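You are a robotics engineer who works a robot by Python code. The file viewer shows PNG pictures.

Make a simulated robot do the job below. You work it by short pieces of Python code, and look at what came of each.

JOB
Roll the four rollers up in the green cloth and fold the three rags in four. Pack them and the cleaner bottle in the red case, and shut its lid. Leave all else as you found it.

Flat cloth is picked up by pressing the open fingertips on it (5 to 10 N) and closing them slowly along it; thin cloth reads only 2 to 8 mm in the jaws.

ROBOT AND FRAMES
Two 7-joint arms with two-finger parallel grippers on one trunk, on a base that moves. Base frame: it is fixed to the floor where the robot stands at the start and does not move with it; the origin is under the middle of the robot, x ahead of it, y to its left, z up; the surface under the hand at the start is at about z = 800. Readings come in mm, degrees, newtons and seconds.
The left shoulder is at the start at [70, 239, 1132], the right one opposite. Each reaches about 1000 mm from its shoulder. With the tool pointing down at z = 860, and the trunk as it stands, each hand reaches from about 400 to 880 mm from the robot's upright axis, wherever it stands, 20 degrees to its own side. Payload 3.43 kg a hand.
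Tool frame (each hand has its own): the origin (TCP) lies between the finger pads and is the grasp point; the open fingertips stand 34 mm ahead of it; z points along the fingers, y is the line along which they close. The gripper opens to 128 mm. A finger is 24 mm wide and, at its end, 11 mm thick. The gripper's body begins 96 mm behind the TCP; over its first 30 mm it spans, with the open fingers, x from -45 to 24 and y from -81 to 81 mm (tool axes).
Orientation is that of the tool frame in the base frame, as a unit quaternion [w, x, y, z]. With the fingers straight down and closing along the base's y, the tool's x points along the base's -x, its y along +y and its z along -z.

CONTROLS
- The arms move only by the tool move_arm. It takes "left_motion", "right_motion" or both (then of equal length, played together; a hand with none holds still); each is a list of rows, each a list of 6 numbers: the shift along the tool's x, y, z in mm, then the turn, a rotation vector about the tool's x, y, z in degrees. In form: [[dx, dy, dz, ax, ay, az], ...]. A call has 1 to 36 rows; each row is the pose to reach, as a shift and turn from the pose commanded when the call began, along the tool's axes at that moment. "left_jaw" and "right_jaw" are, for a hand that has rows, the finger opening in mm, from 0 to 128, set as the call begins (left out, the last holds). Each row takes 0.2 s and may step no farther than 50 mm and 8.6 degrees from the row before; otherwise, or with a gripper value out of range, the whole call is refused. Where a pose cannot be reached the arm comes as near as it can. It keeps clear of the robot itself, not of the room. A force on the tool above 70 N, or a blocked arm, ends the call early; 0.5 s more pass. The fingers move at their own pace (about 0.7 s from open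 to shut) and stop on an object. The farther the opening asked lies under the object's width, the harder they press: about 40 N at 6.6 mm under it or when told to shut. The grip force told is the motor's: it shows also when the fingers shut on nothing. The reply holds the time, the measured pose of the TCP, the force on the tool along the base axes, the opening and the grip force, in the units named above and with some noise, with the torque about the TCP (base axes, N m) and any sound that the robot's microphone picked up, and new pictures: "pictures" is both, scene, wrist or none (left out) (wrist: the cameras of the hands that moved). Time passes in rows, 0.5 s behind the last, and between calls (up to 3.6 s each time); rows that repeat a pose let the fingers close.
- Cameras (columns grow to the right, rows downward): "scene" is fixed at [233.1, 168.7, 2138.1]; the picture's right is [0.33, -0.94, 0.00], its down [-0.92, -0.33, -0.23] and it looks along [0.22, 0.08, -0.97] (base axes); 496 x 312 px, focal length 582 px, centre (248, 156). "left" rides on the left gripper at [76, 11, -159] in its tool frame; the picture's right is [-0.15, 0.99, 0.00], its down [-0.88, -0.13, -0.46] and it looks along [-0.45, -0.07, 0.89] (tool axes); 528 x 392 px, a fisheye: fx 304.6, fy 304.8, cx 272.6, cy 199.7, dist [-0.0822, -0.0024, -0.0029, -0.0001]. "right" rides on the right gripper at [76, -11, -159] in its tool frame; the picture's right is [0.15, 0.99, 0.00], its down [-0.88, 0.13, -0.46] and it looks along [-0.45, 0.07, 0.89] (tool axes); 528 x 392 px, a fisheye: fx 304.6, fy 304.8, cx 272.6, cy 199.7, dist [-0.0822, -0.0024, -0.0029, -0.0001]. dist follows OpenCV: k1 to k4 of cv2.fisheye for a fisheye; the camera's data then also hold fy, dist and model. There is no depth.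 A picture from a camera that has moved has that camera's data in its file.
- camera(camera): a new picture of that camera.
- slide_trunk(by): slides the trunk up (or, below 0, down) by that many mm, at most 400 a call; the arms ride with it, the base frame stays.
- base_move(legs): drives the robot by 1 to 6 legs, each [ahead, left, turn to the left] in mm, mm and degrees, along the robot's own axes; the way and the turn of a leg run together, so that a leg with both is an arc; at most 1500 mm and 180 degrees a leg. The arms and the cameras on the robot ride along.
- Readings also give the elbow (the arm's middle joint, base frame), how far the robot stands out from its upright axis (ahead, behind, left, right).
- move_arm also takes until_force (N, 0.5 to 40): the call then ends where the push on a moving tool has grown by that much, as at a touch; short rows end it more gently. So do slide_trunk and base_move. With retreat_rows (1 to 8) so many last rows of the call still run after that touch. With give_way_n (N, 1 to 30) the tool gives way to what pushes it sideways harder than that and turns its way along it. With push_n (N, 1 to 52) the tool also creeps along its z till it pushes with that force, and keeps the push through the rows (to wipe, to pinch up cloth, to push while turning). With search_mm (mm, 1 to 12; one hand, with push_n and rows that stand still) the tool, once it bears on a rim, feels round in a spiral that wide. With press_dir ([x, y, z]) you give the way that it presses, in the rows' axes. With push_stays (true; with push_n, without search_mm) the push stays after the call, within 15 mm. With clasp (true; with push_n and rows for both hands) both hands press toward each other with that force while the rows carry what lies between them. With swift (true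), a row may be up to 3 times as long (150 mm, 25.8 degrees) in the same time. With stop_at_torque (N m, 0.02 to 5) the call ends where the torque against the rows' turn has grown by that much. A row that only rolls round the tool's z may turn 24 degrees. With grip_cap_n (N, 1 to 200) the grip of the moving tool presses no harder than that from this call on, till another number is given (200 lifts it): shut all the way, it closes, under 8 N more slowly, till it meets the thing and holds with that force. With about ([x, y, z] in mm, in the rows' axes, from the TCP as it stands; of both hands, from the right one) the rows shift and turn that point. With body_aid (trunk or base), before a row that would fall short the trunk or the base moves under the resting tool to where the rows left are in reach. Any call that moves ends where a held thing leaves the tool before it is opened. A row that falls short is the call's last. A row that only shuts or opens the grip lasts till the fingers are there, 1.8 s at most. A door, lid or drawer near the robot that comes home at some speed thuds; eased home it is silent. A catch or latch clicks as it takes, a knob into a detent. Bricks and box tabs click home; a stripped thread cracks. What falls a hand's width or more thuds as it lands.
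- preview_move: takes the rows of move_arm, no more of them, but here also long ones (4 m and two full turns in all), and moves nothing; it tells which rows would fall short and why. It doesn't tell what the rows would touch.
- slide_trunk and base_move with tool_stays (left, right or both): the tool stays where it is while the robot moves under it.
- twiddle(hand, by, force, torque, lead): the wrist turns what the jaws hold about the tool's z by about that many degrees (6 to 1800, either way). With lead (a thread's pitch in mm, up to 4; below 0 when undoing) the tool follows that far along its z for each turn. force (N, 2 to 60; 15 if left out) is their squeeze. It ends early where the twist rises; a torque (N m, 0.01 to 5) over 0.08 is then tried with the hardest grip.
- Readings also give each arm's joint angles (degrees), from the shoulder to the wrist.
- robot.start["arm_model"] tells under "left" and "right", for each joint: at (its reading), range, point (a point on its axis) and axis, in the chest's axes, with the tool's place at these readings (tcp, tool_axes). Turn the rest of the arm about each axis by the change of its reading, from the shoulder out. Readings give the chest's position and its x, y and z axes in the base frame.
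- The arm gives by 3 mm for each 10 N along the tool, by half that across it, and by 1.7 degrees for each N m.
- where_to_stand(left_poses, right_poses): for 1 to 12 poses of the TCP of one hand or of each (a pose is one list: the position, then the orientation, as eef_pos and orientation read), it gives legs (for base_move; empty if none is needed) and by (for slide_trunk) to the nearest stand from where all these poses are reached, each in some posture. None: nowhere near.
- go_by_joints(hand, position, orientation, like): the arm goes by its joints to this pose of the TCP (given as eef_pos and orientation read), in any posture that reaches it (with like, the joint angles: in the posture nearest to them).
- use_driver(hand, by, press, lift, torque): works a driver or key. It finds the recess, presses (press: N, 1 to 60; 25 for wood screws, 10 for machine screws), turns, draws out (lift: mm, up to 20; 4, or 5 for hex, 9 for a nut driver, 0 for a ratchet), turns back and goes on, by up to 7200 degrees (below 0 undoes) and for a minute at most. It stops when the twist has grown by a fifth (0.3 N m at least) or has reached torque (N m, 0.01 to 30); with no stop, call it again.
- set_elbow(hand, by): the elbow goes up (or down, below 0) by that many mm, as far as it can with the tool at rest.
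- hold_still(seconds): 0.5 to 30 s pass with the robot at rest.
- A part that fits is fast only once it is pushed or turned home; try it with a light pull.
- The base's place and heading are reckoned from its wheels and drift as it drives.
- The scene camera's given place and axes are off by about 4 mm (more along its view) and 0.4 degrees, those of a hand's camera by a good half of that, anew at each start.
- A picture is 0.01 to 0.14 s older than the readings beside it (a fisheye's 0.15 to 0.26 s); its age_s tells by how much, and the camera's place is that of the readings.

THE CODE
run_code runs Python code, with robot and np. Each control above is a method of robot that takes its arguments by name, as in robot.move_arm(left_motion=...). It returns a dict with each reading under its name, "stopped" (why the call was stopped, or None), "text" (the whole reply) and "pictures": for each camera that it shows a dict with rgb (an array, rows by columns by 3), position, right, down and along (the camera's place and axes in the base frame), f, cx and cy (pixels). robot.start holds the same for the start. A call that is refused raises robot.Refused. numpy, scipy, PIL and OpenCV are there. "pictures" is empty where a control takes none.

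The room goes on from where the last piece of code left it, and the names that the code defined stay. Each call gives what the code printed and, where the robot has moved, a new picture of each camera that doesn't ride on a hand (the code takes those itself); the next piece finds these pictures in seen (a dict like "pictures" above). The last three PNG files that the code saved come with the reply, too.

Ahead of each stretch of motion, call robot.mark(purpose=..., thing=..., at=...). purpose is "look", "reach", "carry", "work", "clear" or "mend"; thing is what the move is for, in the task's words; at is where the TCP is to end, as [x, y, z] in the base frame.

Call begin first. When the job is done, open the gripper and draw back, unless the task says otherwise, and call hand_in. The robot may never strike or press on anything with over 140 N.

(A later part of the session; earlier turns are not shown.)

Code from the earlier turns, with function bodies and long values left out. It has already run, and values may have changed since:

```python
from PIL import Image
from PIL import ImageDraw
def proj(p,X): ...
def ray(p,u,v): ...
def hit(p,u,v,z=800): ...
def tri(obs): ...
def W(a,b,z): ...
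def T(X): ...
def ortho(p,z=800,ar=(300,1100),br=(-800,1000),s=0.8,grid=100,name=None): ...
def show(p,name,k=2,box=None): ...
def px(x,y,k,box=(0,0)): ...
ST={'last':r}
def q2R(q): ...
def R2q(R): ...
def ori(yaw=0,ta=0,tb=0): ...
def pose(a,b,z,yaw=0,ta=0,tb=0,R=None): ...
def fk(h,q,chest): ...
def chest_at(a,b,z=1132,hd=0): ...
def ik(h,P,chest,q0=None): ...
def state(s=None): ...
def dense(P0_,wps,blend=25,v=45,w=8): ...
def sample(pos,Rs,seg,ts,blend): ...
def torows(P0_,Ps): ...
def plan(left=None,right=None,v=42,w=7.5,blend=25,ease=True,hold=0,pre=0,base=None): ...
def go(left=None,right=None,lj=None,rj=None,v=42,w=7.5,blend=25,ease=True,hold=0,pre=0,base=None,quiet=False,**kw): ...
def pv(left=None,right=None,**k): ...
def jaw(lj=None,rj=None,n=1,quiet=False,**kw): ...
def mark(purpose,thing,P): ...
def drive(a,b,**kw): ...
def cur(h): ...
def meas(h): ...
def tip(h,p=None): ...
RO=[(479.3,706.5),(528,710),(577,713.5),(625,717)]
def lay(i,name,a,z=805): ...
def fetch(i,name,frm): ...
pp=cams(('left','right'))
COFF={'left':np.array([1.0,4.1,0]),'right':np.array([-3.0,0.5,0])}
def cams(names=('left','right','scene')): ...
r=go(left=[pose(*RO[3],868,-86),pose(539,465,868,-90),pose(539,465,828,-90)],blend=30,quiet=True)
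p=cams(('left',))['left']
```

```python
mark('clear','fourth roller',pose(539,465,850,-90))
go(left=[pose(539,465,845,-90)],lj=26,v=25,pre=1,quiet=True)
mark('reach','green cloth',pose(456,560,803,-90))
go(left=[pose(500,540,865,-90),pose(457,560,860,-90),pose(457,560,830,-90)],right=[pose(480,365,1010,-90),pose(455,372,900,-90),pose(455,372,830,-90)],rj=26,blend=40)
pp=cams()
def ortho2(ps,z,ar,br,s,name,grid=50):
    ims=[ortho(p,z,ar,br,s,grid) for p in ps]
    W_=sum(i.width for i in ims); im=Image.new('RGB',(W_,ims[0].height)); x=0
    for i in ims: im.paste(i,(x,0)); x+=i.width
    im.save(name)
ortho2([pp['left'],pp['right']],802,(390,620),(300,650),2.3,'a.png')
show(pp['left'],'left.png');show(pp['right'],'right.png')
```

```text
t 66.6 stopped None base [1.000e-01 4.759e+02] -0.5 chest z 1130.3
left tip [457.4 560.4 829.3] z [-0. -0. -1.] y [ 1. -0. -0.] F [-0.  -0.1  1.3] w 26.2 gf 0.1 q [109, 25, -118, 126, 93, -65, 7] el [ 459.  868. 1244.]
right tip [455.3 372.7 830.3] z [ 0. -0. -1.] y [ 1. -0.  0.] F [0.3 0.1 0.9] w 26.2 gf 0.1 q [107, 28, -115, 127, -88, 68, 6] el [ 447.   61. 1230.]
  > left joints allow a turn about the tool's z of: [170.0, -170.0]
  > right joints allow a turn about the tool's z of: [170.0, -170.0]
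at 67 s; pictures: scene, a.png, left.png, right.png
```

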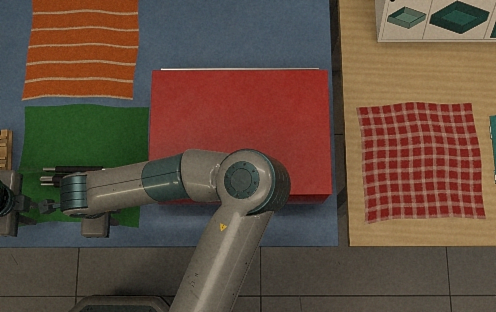

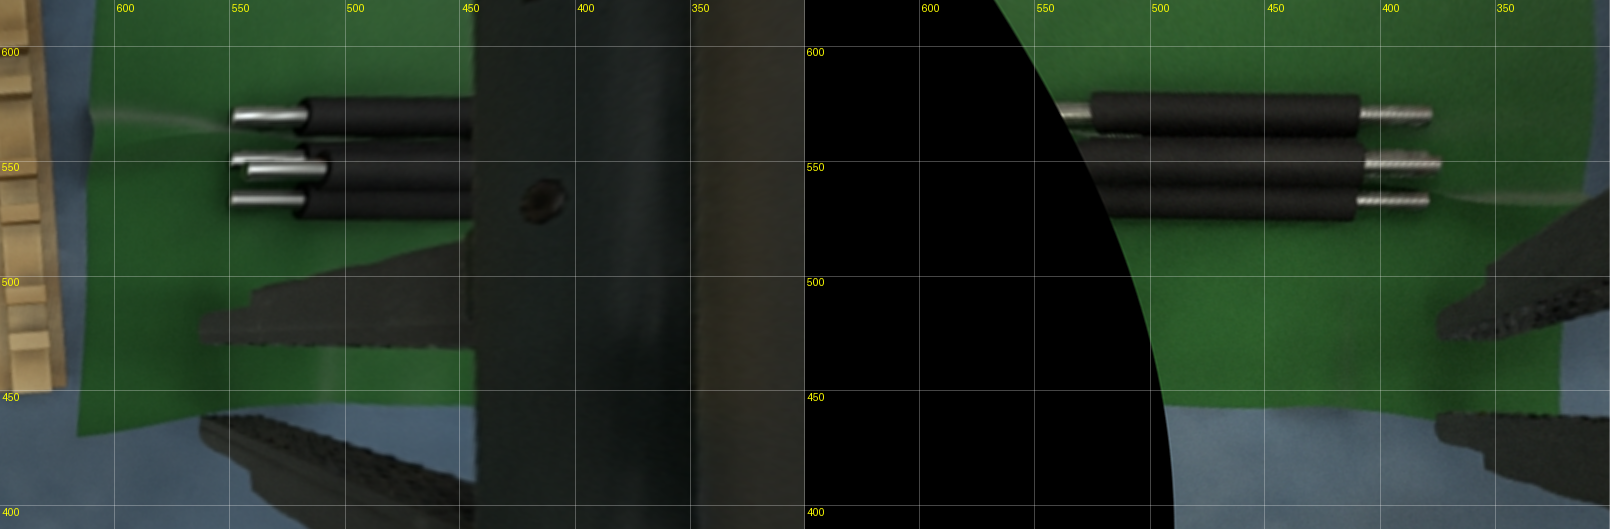

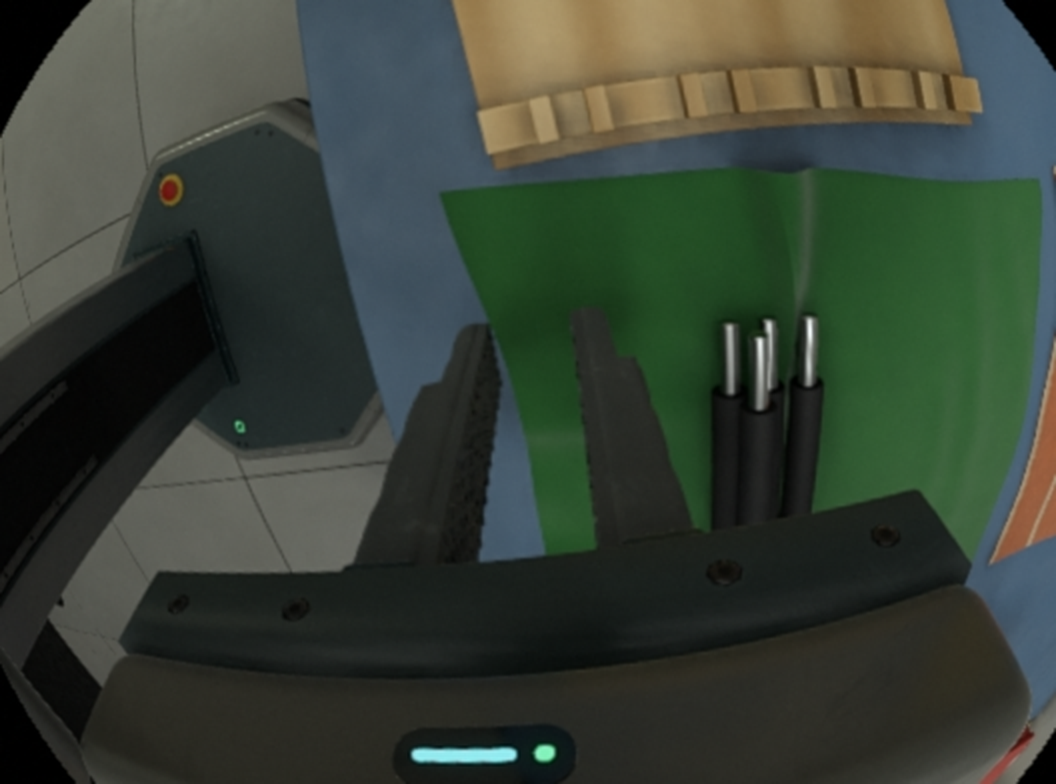

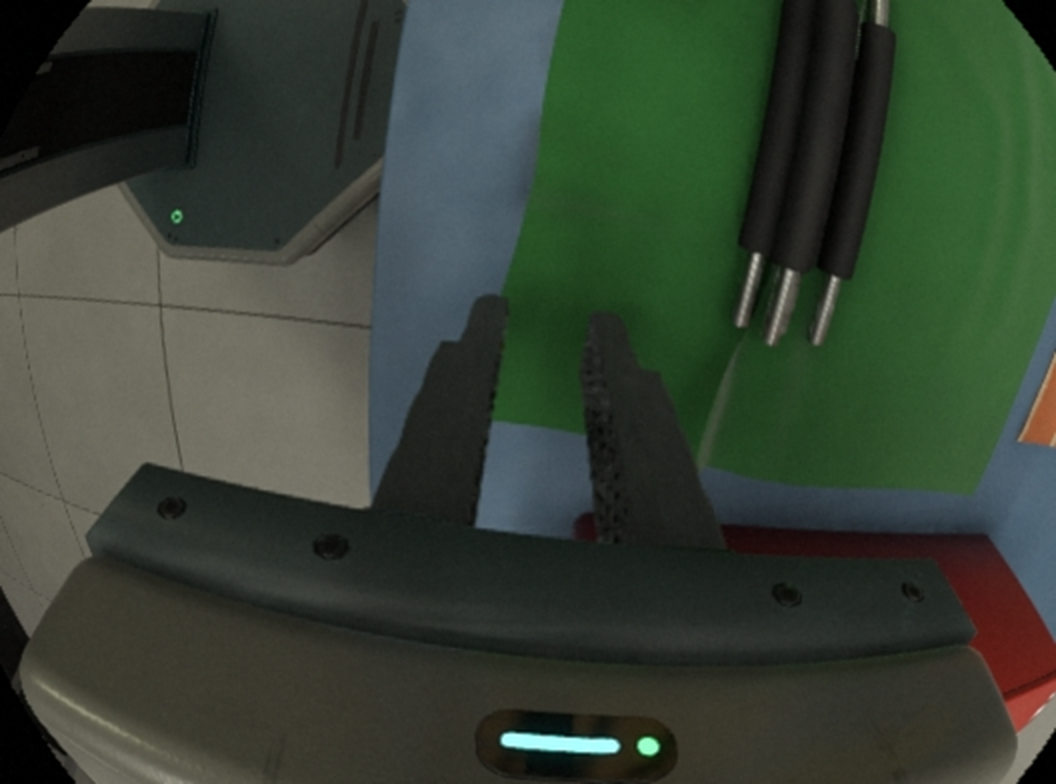

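```python
go(left=[pose(457,560,804,-90)],right=[pose(454,372,804,-90)],v=18,quiet=True)
mark('work','green cloth',pose(456,560,801,-90))
r=robot.move_arm(left_motion=[[0]*6]*4,right_motion=[[0]*6]*4,push_n=6);ST['last']=r;state()
r=robot.move_arm(left_motion=[[0]*6]*4,right_motion=[[0]*6]*4,push_n=6,left_jaw=0,right_jaw=0,grip_cap_n=25);ST['last']=r;state()
pp=cams()
def two(pp,name,box=(164,80,364,260),k=4):
    ims=[Image.fromarray(pp[h]['rgb']).crop(box) for h in ('left','right')]
    ims=[i.resize((int(i.width*k),int(i.height*k)),Image.LANCZOS) for i in ims]
    im=Image.new('RGB',(ims[0].width*2,ims[0].height)); im.paste(ims[0],(0,0)); im.paste(ims[1],(ims[0].width,0)); im.save(name)
two(pp,'a.png')
```

```text
t 68.8 stopped None base [1.000e-01 4.759e+02] -0.5 chest z 1129.6
left tip [457.  560.  801.6] z [ 0.  0. -1.] y [ 1. -0.  0.] F [0.2 0.3 7.3] w 26.2 gf 0.0 q [106, 24, -120, 126, 89, -63, 8] el [ 466.  861. 1228.]
right tip [453.5 372.  801.1] z [ 0.  0. -1.] y [ 1. -0.  0.] F [ 0.4 -0.6  8.3] w 26.2 gf 0.1 q [103, 28, -117, 127, -93, 66, 6] el [ 451.   61. 1207.]
  > left joints allow a turn about the tool's z of: [180.0, -160.0]
  > right joints allow a turn about the tool's z of: [160.0, -170.0]
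t 70.7 stopped None base [1.000e-01 4.759e+02] -0.5 chest z 1129.3
left tip [457.1 559.4 801.7] z [-0. -0. -1.] y [ 1.  0. -0.] F [-0.8 -0.4  6.4] w 1.9 gf 25.0 q [106, 24, -120, 126, 89, -63, 9] el [ 466.  861. 1228.]
right tip [453.9 372.2 801.2] z [-0.  0. -1.] y [ 1.  0. -0.] F [-0.6 -0.6  6.9] w 1.7 gf 24.7 q [103, 28, -116, 127, -92, 67, 6] el [ 453.   61. 1207.]
  > left joints allow a turn about the tool's z of: [180.0, -160.0]
  > right joints allow a turn about the tool's z of: [160.0, -170.0]
at 71 s; pictures: scene, a.png
```

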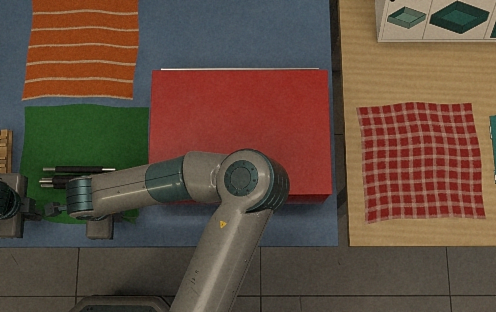

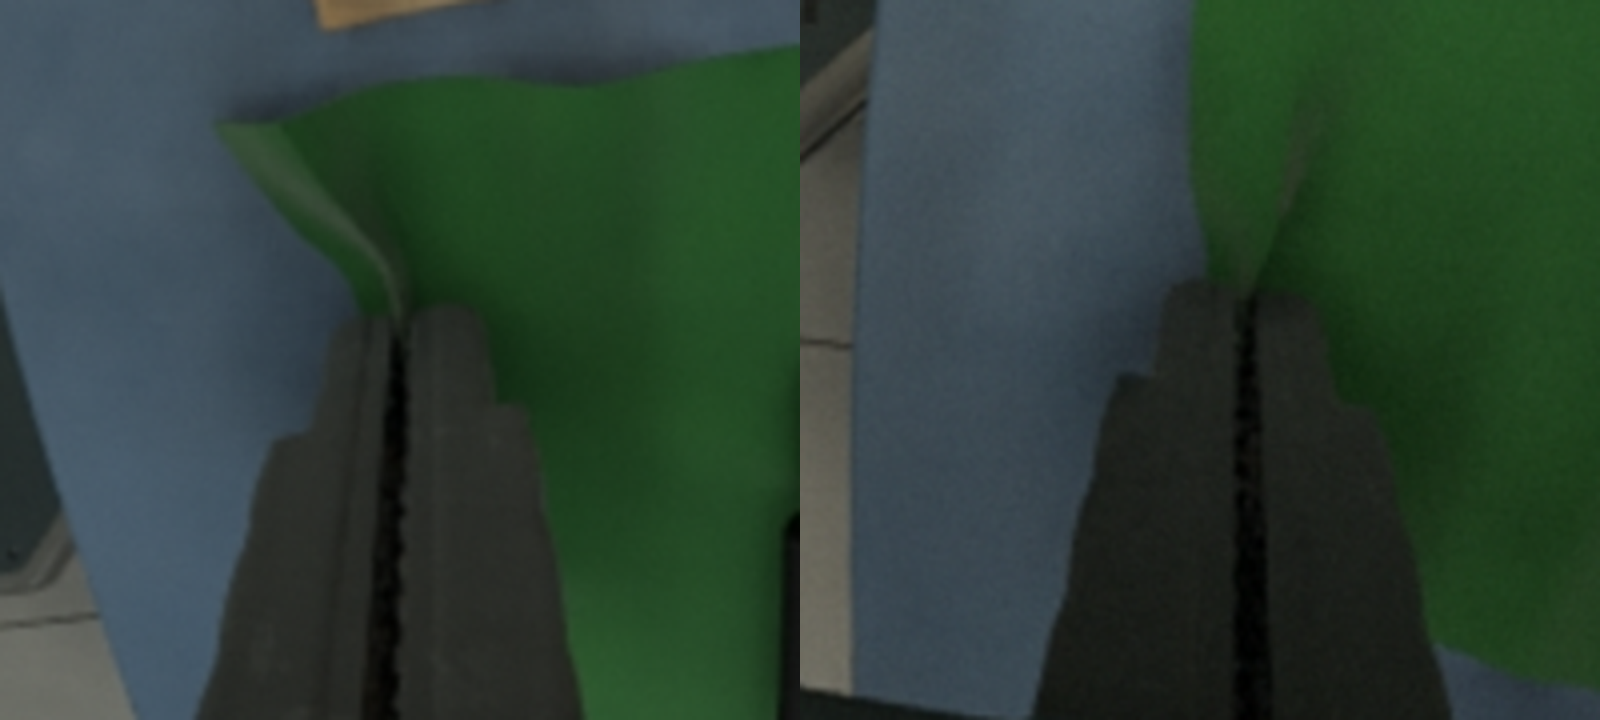

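```python
ortho2([pp['left'],pp['right']],809,(390,620),(300,650),2.3,'a.png',grid=25)
two(pp,'b.png',(100,0,528,300),1.9)
```

```text
at 71 s; pictures: a.png, b.png
```

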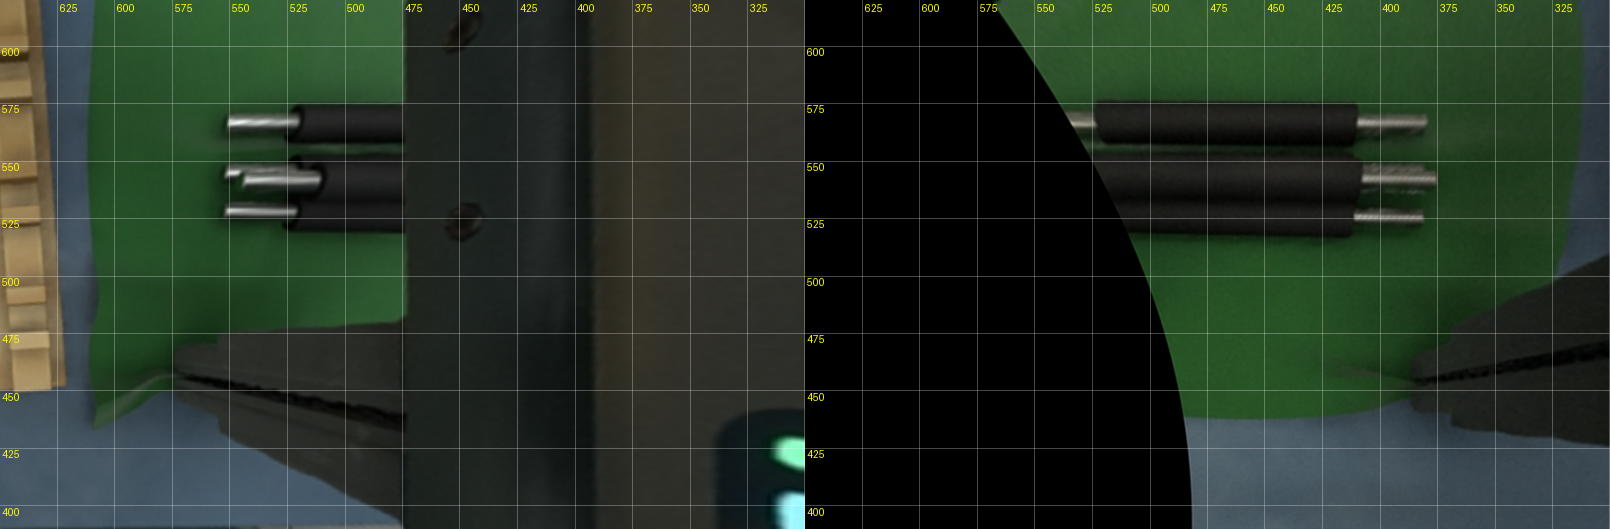

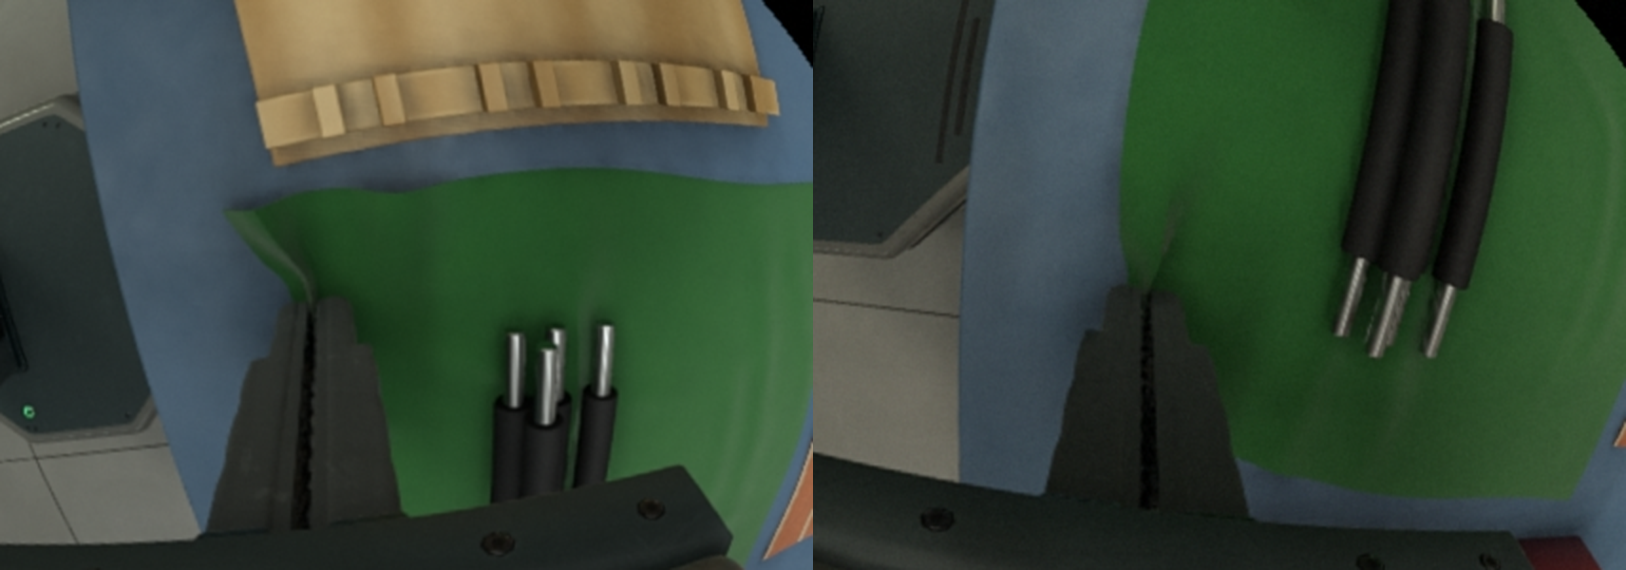

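```python
arc=[(459,818,0),(467,835,0),(489,857,-5),(518,865,-13),(547,857,-22),(561,841,-30),(564,824,-36)]
mark('work','green cloth',pose(564,560,824,-90,-36))
A=dict(left=[pose(a+1,560,z,-90,t) for a,z,t in arc],right=[pose(a-1,372,z,-90,t) for a,z,t in arc])
pv(**A,v=14)
go(**A,v=14,w=6,blend=10)
pp=cams()
two(pp,'b.png',(100,0,460,300),2.2)
```

```text
every row is in reach
t 74.3 stopped None base [1.000e-01 4.759e+02] -0.5 chest z 1131.5
left tip [564.8 559.9 823.9] z [-0.58 -0.   -0.81] y [ 0.81 -0.   -0.58] F [-3.  -0.9  2.1] w 1.7 gf 24.4 q [94, 15, -112, 69, 129, -94, -42] el [ 495.  794. 1148.]
right tip [562.5 371.9 823.6] z [-0.58  0.   -0.81] y [ 0.81 -0.   -0.58] F [-2.8  1.9  0.5] w 1.7 gf 24.6 q [92, 17, -110, 70, -54, 96, -42] el [ 486.  140. 1139.]
  > left joints allow a turn about the tool's z of: [140.0, -230.0]
  > right joints allow a turn about the tool's z of: [230.0, -130.0]
at 74 s; pictures: scene, b.png
```

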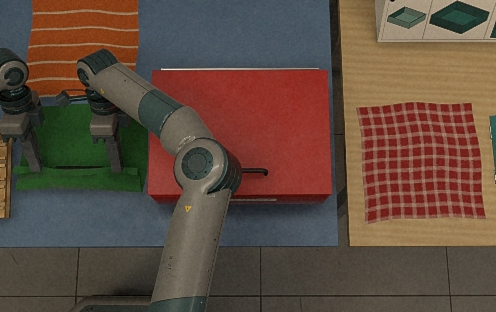

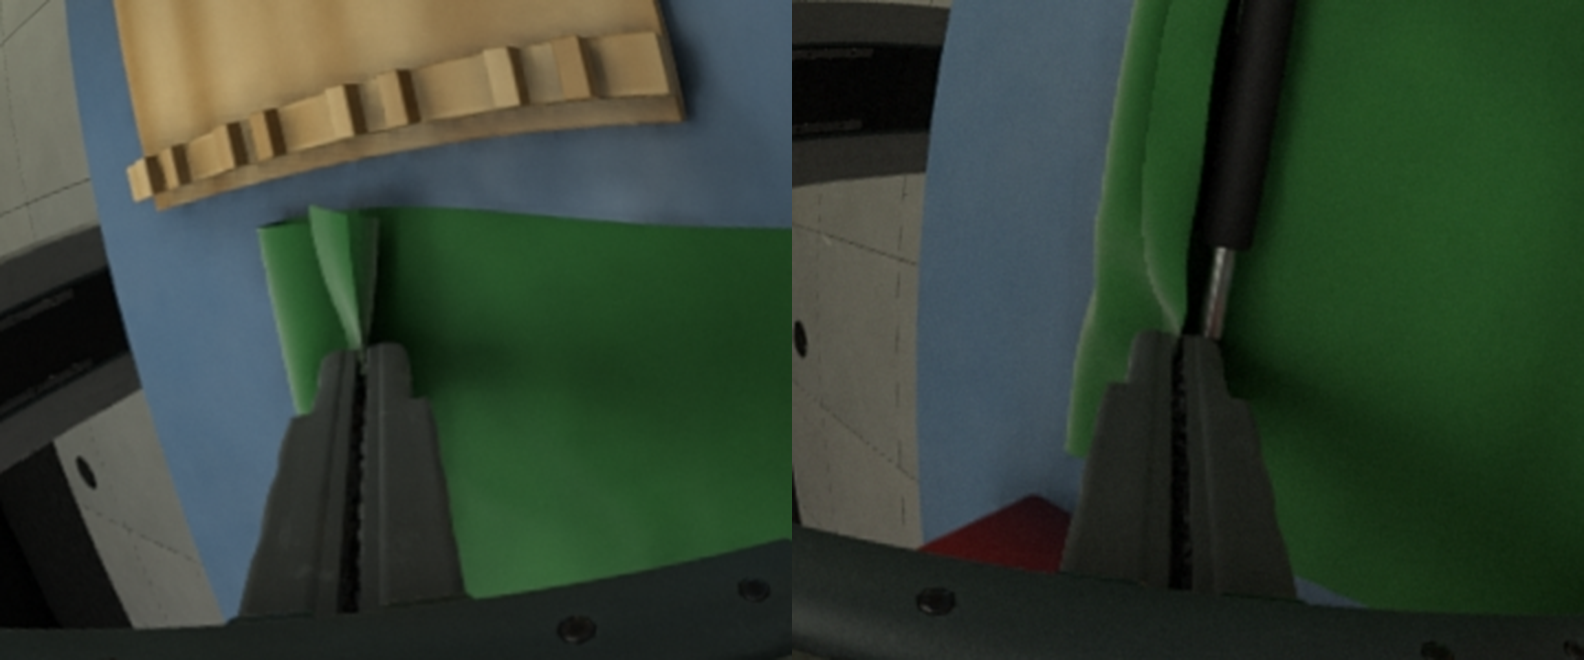

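```python
ortho(pp['scene'],z=820,ar=(450,680),br=(290,640),s=4,grid=25,name='a.png')
ortho2([pp['left'],pp['right']],818,(450,680),(300,650),2.3,'b.png',grid=25)
```

```text
at 74 s; pictures: a.png, b.png
```

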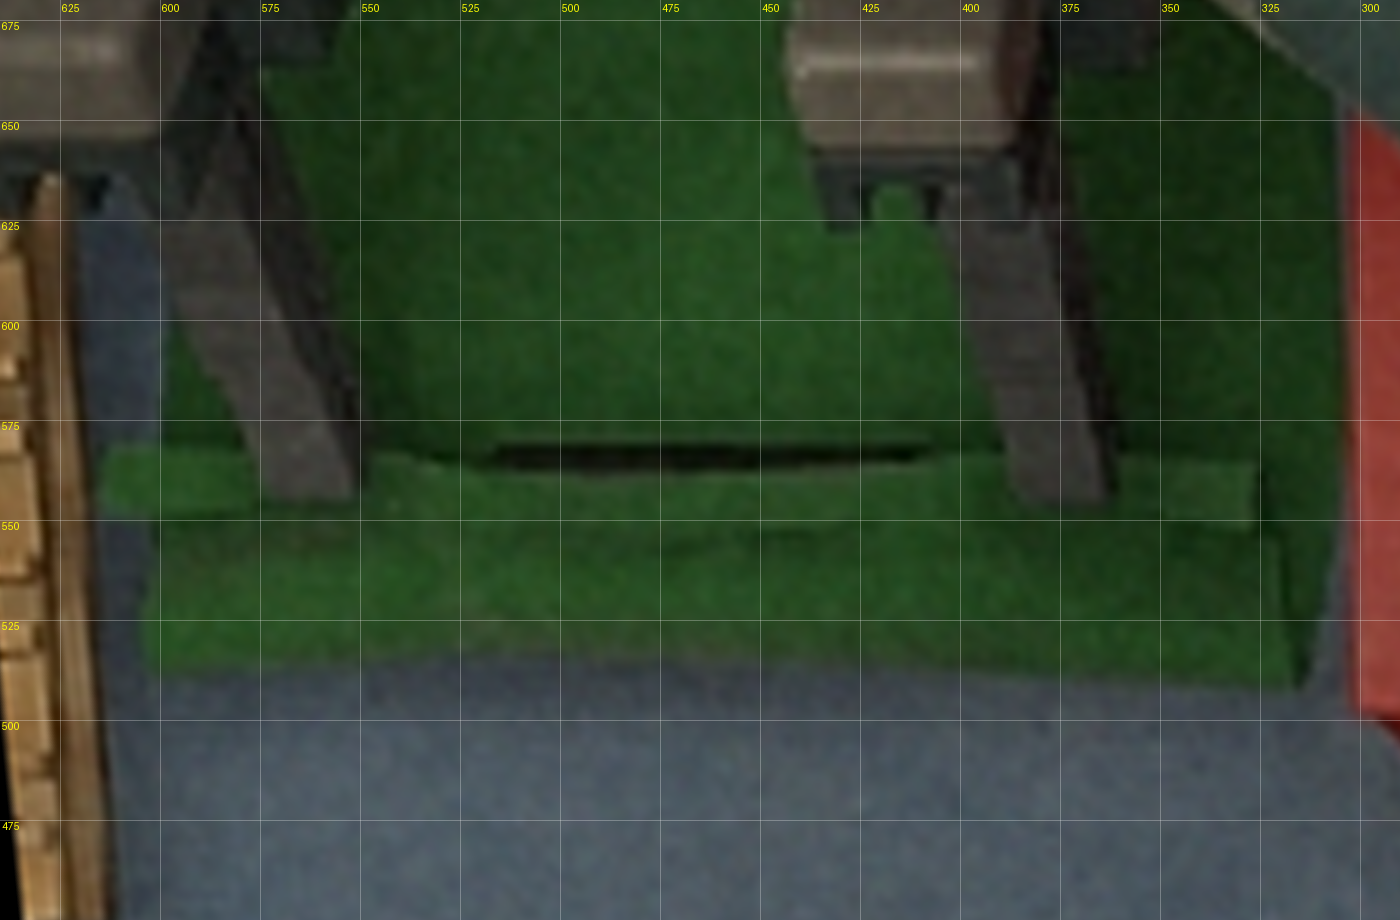

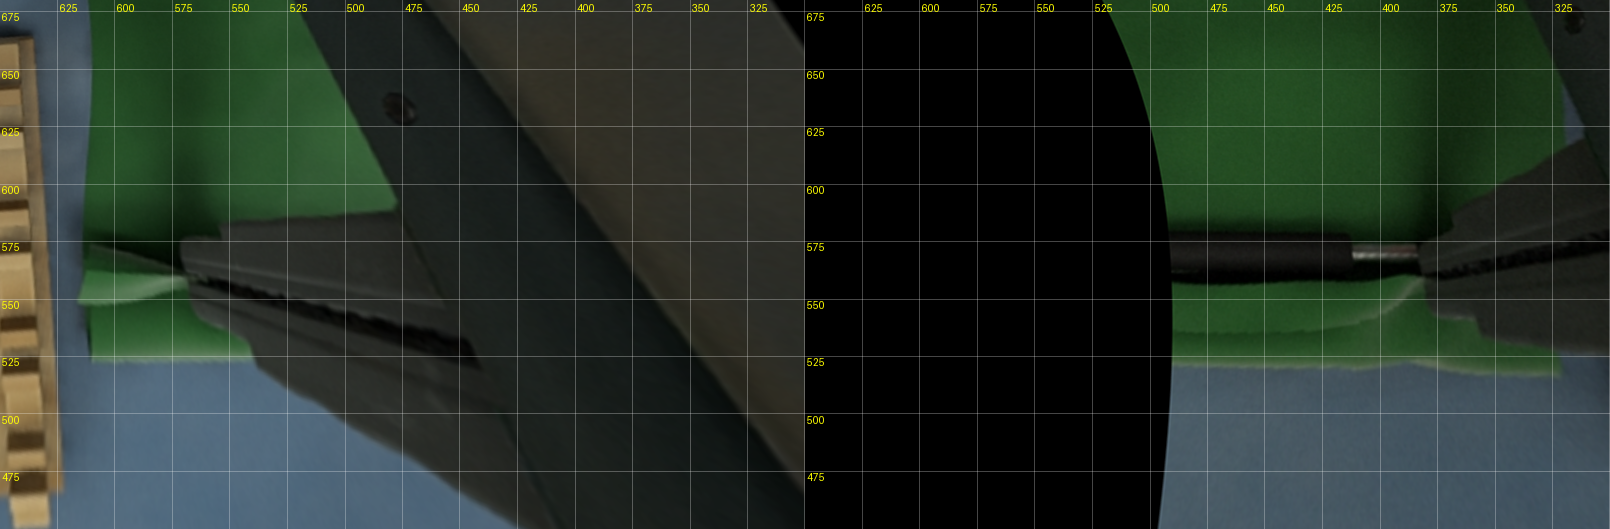

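```python
mark('clear','green cloth',pose(620,560,850,-90,-25))
arc=[(580,824,-36),(600,826,-34),(625,850,-25)]
go(left=[pose(a+1,560,z,-90,t) for a,z,t in arc],right=[pose(a-1,372,z,-90,t) for a,z,t in arc],lj=16,rj=16,v=14,w=6,pre=1,blend=10,grip_cap_n=200)
pp=cams()
two(pp,'b.png',(100,0,460,300),2.2)
ortho(pp['scene'],z=820,ar=(450,680),br=(290,640),s=4,grid=25,name='a.png')
```

```text
t 76.6 stopped None base [1.000e-01 4.759e+02] -0.5 chest z 1130.1
left tip [626.3 559.6 849.6] z [-0.42  0.01 -0.91] y [ 0.91  0.   -0.42] F [-1.9  0.8  0.3] w 15.8 gf 0.1 q [98, 13, -113, 65, 124, -92, -44] el [ 495.  782. 1177.]
right tip [623.8 372.4 849.6] z [-0.43 -0.01 -0.9 ] y [ 0.9   0.   -0.43] F [-1.5  1.3 -0.3] w 15.8 gf 0.1 q [97, 15, -110, 66, -58, 94, -44] el [ 488.  154. 1171.]
  > left joints allow a turn about the tool's z of: [130.0, -230.0]
  > right joints allow a turn about the tool's z of: [230.0, -130.0]
at 77 s; pictures: scene, b.png, a.png
```

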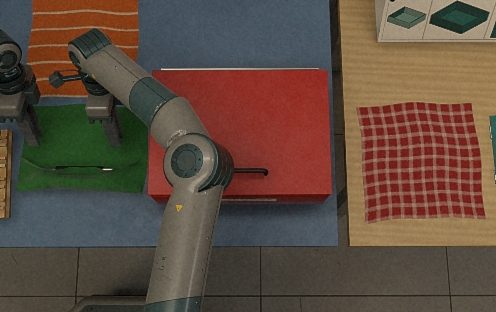

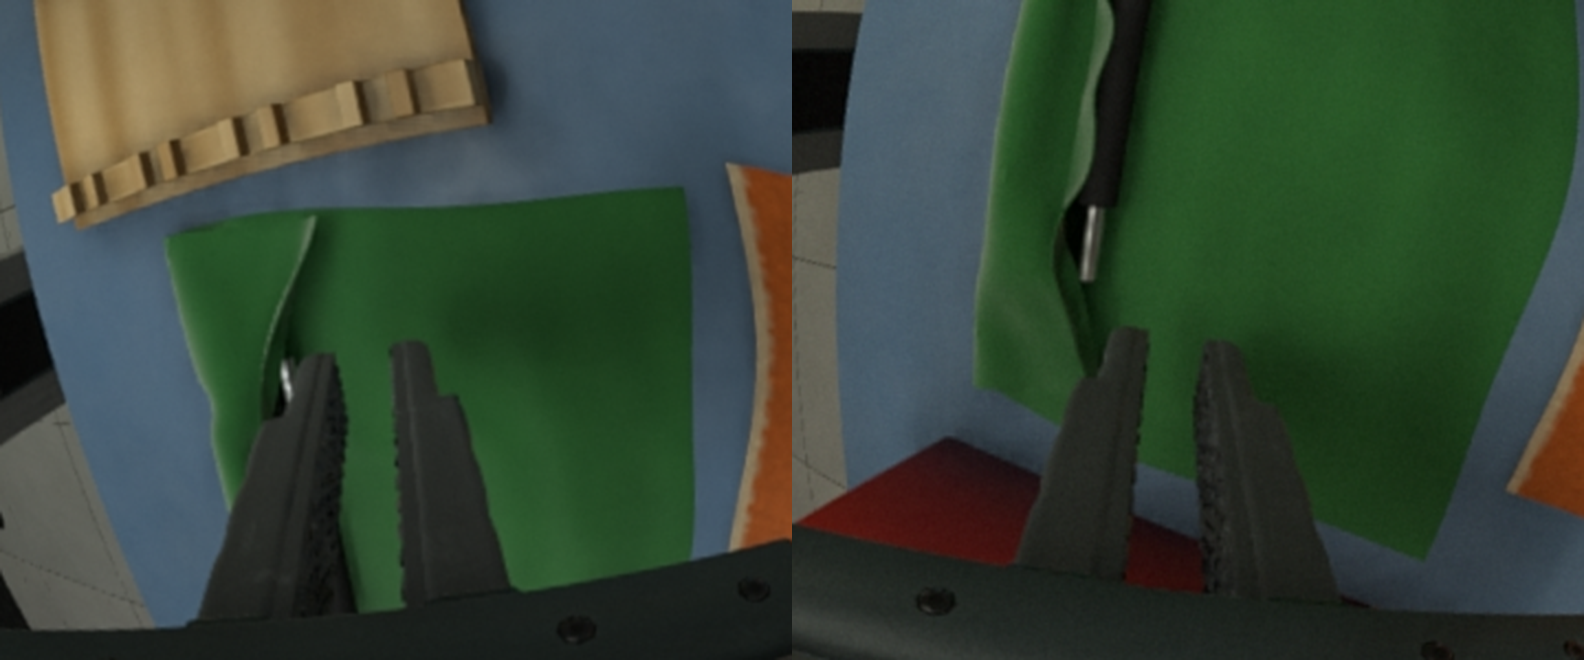

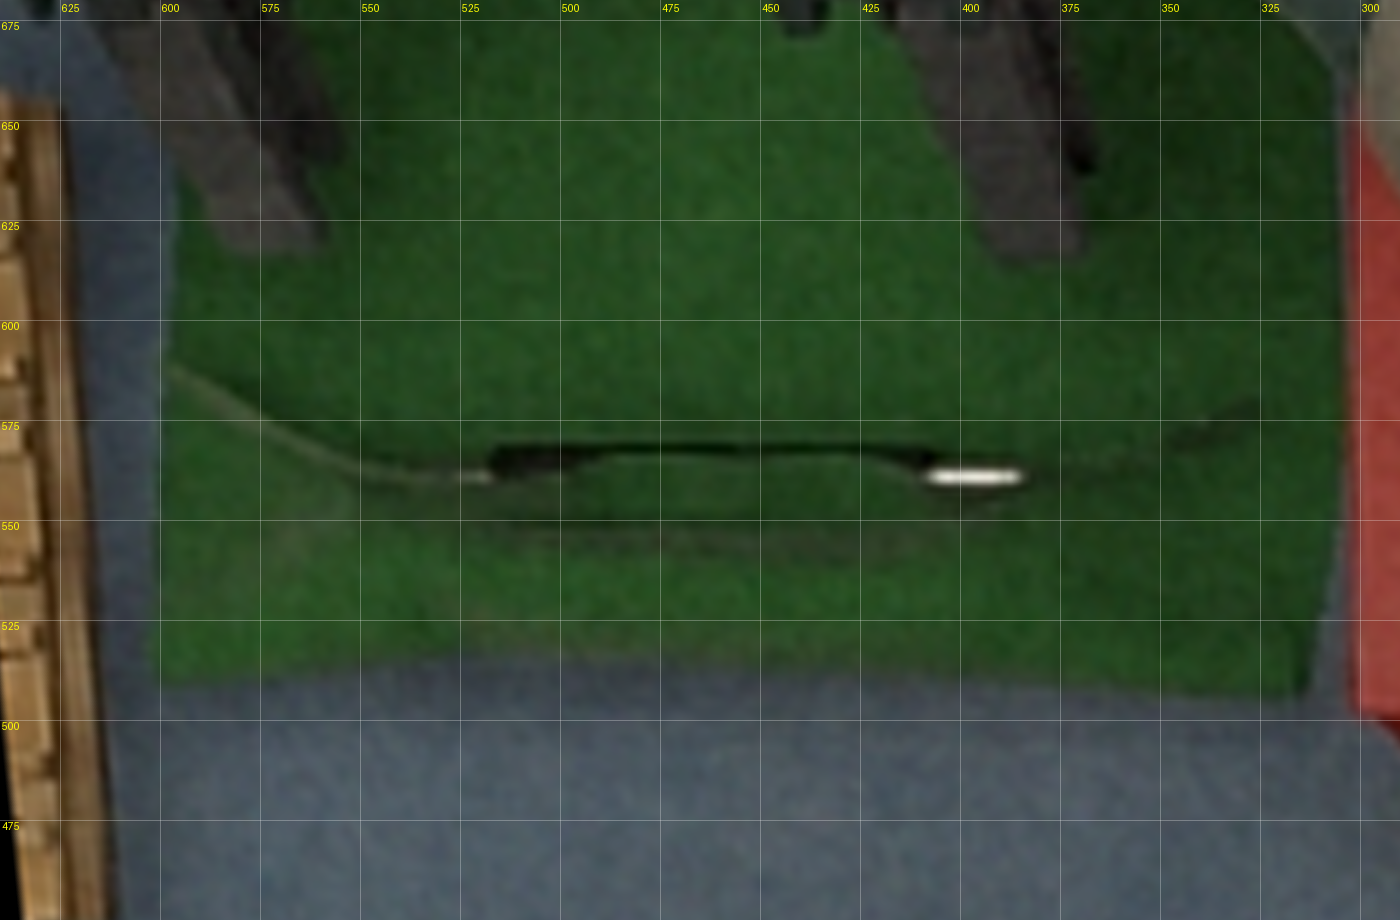

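```python
show(pp['right'],'a.png',5,(140,0,340,200))
show(pp['left'],'b.png',5,(140,80,340,290))
```

```text
at 77 s; pictures: a.png, b.png
```

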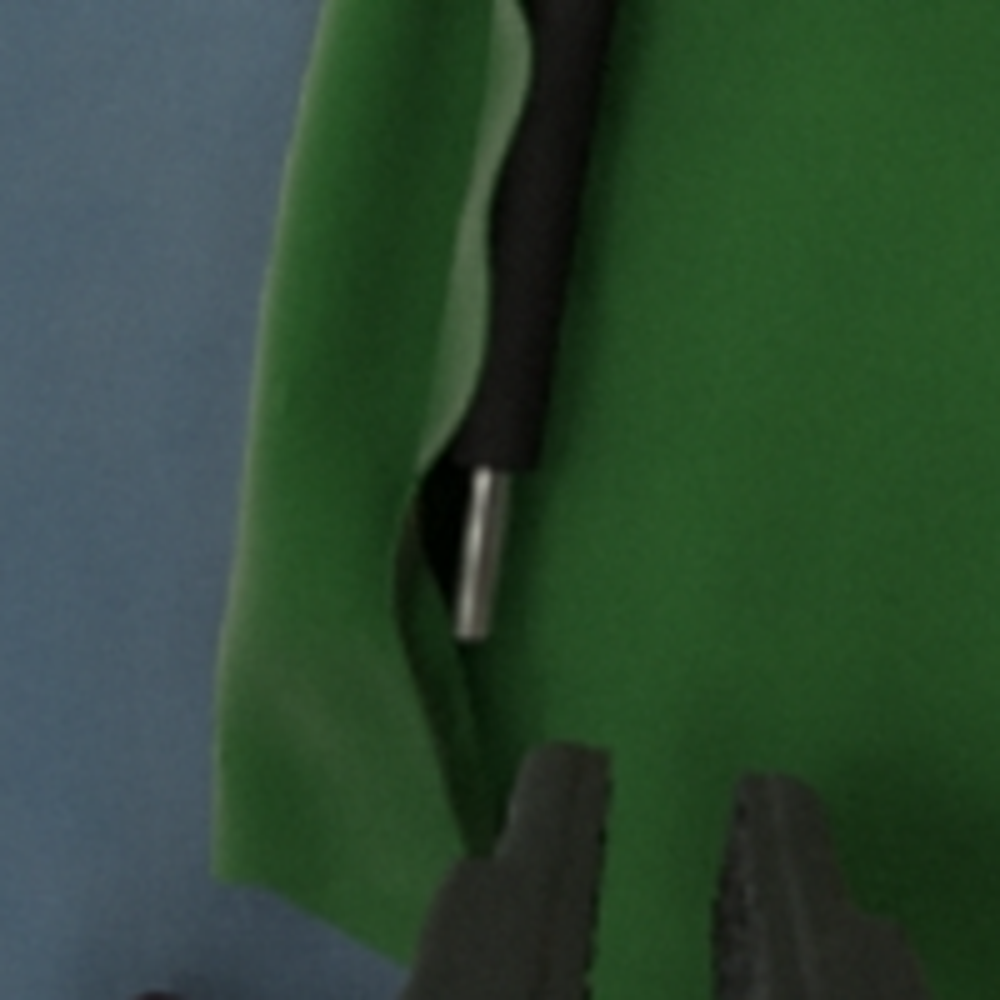

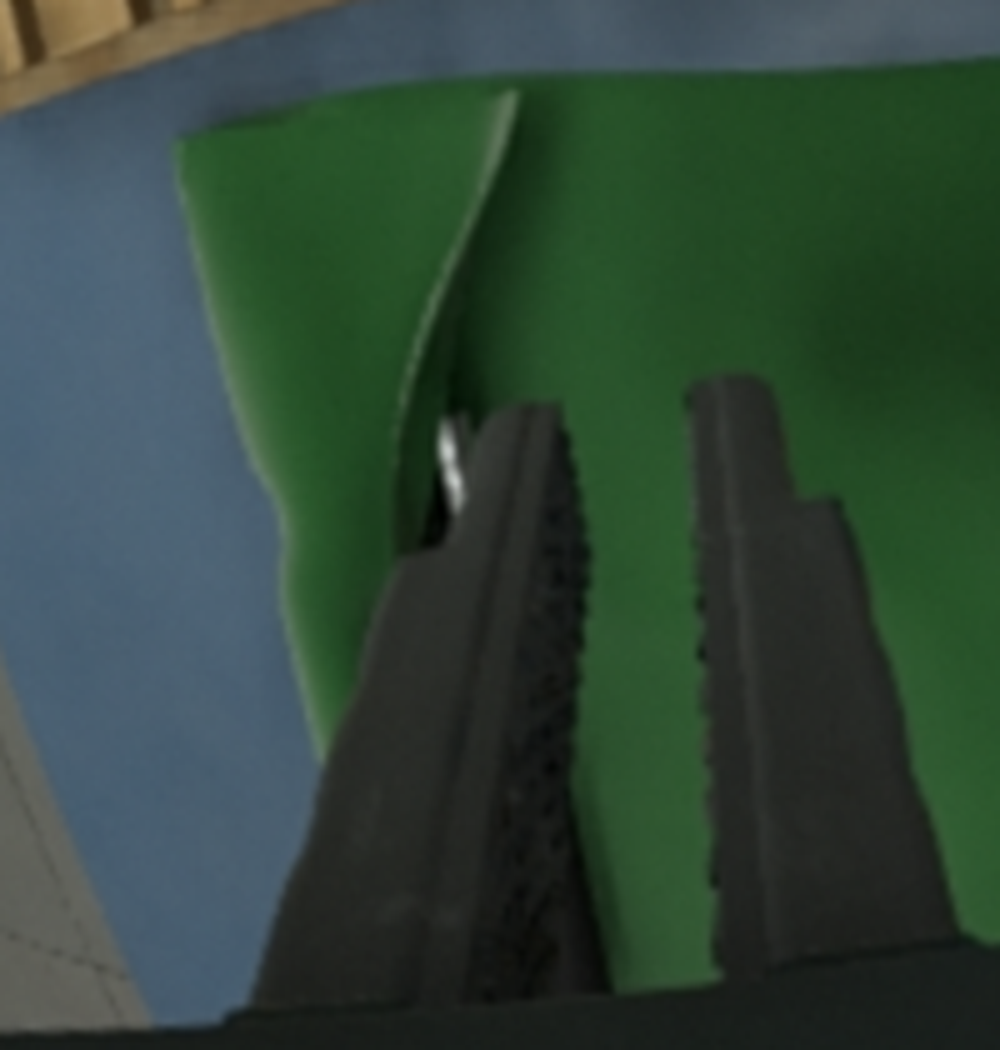

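```python
mark('reach','green cloth',pose(700,560,803,-90))
go(left=[pose(670,560,852,-90,-10),pose(700,560,828,-90)],right=[pose(668,372,852,-90,-10),pose(697,372,828,-90)],lj=26,rj=26,v=30,blend=20)
pp=cams()
ortho2([pp['left'],pp['right']],802,(490,770),(300,650),2.3,'a.png',grid=25)
two(pp,'b.png',(0,0,460,300),1.75)
```

```text
t 78.2 stopped None base [1.000e-01 4.759e+02] -0.5 chest z 1130.5
left tip [699.  560.  827.7] z [-0.01  0.   -1.  ] y [ 1.    0.   -0.01] F [-0.4  0.4  0.1] w 25.8 gf 0.1 q [102, 17, -116, 77, 107, -71, -35] el [ 487.  807. 1202.]
right tip [696.9 371.5 827.7] z [-0.01 -0.01 -1.  ] y [ 1.   -0.   -0.01] F [ 0.  -0.2  0.4] w 25.8 gf 0.0 q [100, 18, -113, 78, -76, 73, -35] el [ 479.  127. 1192.]
  > left joints allow a turn about the tool's z of: [130.0, -220.0]
  > right joints allow a turn about the tool's z of: [220.0, -130.0]
at 78 s; pictures: scene, a.png, b.png
```

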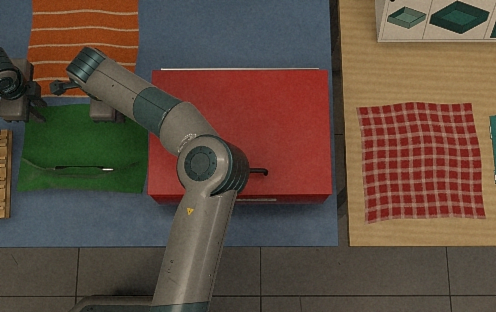

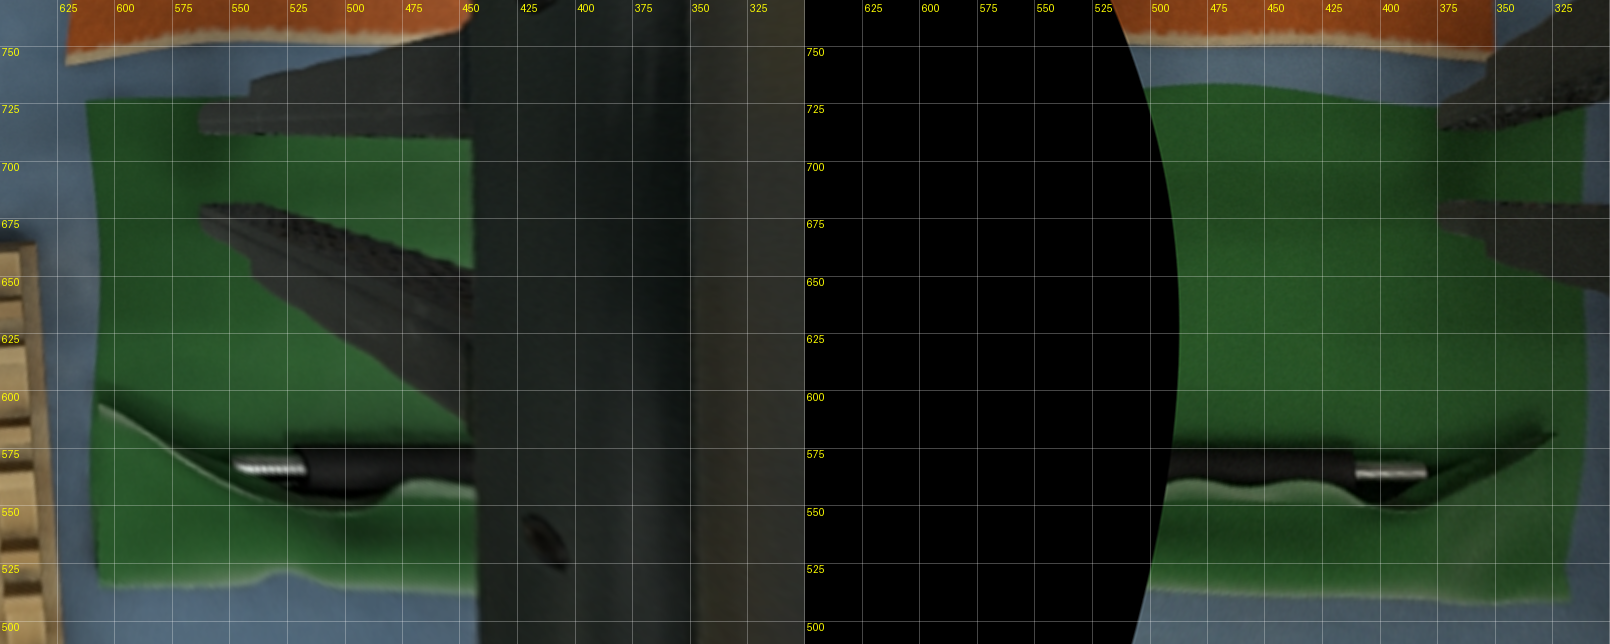

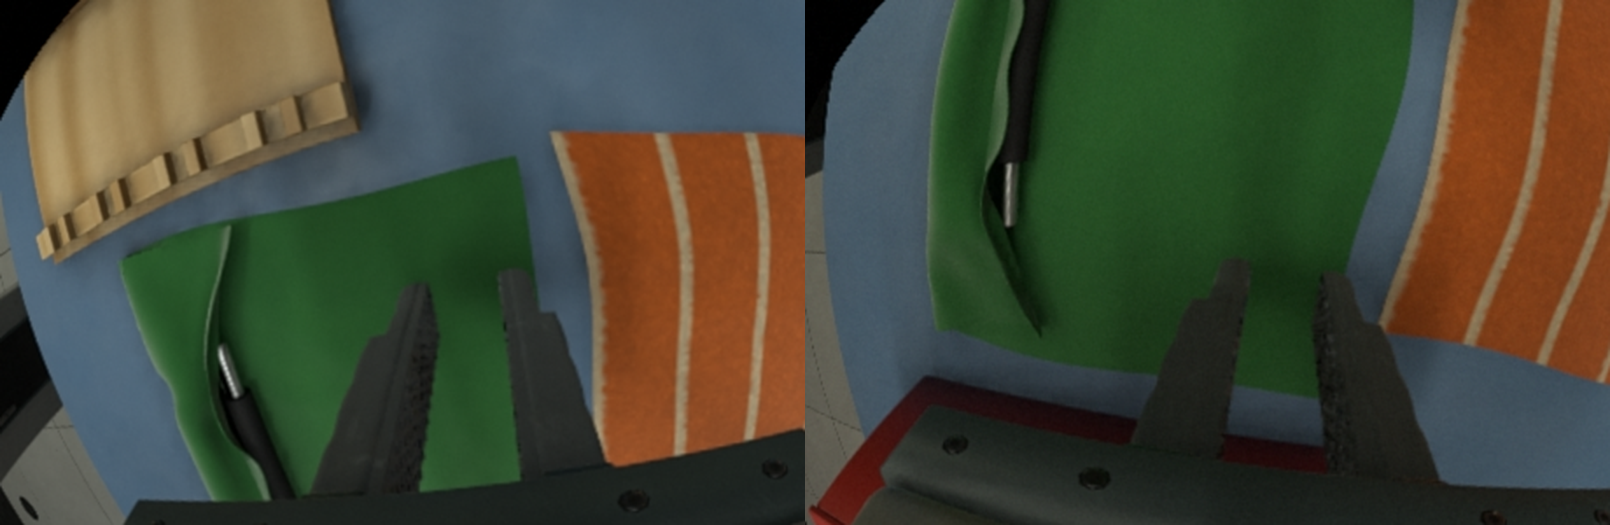

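```python
def pinch(hands=('left','right'),f=6,cap=25,n1=4,n2=4,show_=True):
    a={h+'_motion':[[0]*6]*n1 for h in hands}
    r=robot.move_arm(**a,push_n=f);ST['last']=r
    print('pressed',[(tip(h).round(1),r[h+'_force'][2]) for h in hands],r['stopped'])
    a={h+'_motion':[[0]*6]*n2 for h in hands}; a.update({h+'_jaw':0 for h in hands})
    r=robot.move_arm(**a,push_n=f,grip_cap_n=cap);ST['last']=r;state()
    return r
go(left=[pose(714,560,804,-90)],right=[pose(709,372,804,-90)],lj=22,rj=22,v=18,quiet=True)
mark('work','green cloth',pose(714,560,801,-90))
pinch()
pp=cams()
ortho2([pp['left'],pp['right']],809,(490,770),(300,650),2.3,'a.png',grid=25)
two(pp,'b.png',(0,0,460,300),1.75)
```

```text
pressed [(array([714.7, 560.2, 801.8]), 6.4), (array([709.5, 372.8, 801.1]), 8.5)] None
t 82.2 stopped None base [1.000e-01 4.759e+02] -0.4 chest z 1130.6
left tip [714.2 559.6 801.8] z [ 0.   -0.01 -1.  ] y [1. 0. 0.] F [-0.7 -0.1  5.8] w 1.7 gf 24.2 q [98, 16, -116, 73, 106, -70, -37] el [ 492.  798. 1179.]
right tip [709.6 372.6 801.3] z [ 0.01  0.01 -1.  ] y [ 1.   -0.    0.01] F [-0.   0.8  6.4] w 0.0 gf 31.0 q [97, 17, -113, 74, -77, 71, -37] el [ 482.  133. 1171.]
  > left joints allow a turn about the tool's z of: [130.0, -220.0]
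  > right joints allow a turn about the tool's z of: [220.0, -130.0]
at 82 s; pictures: scene, a.png, b.png
```

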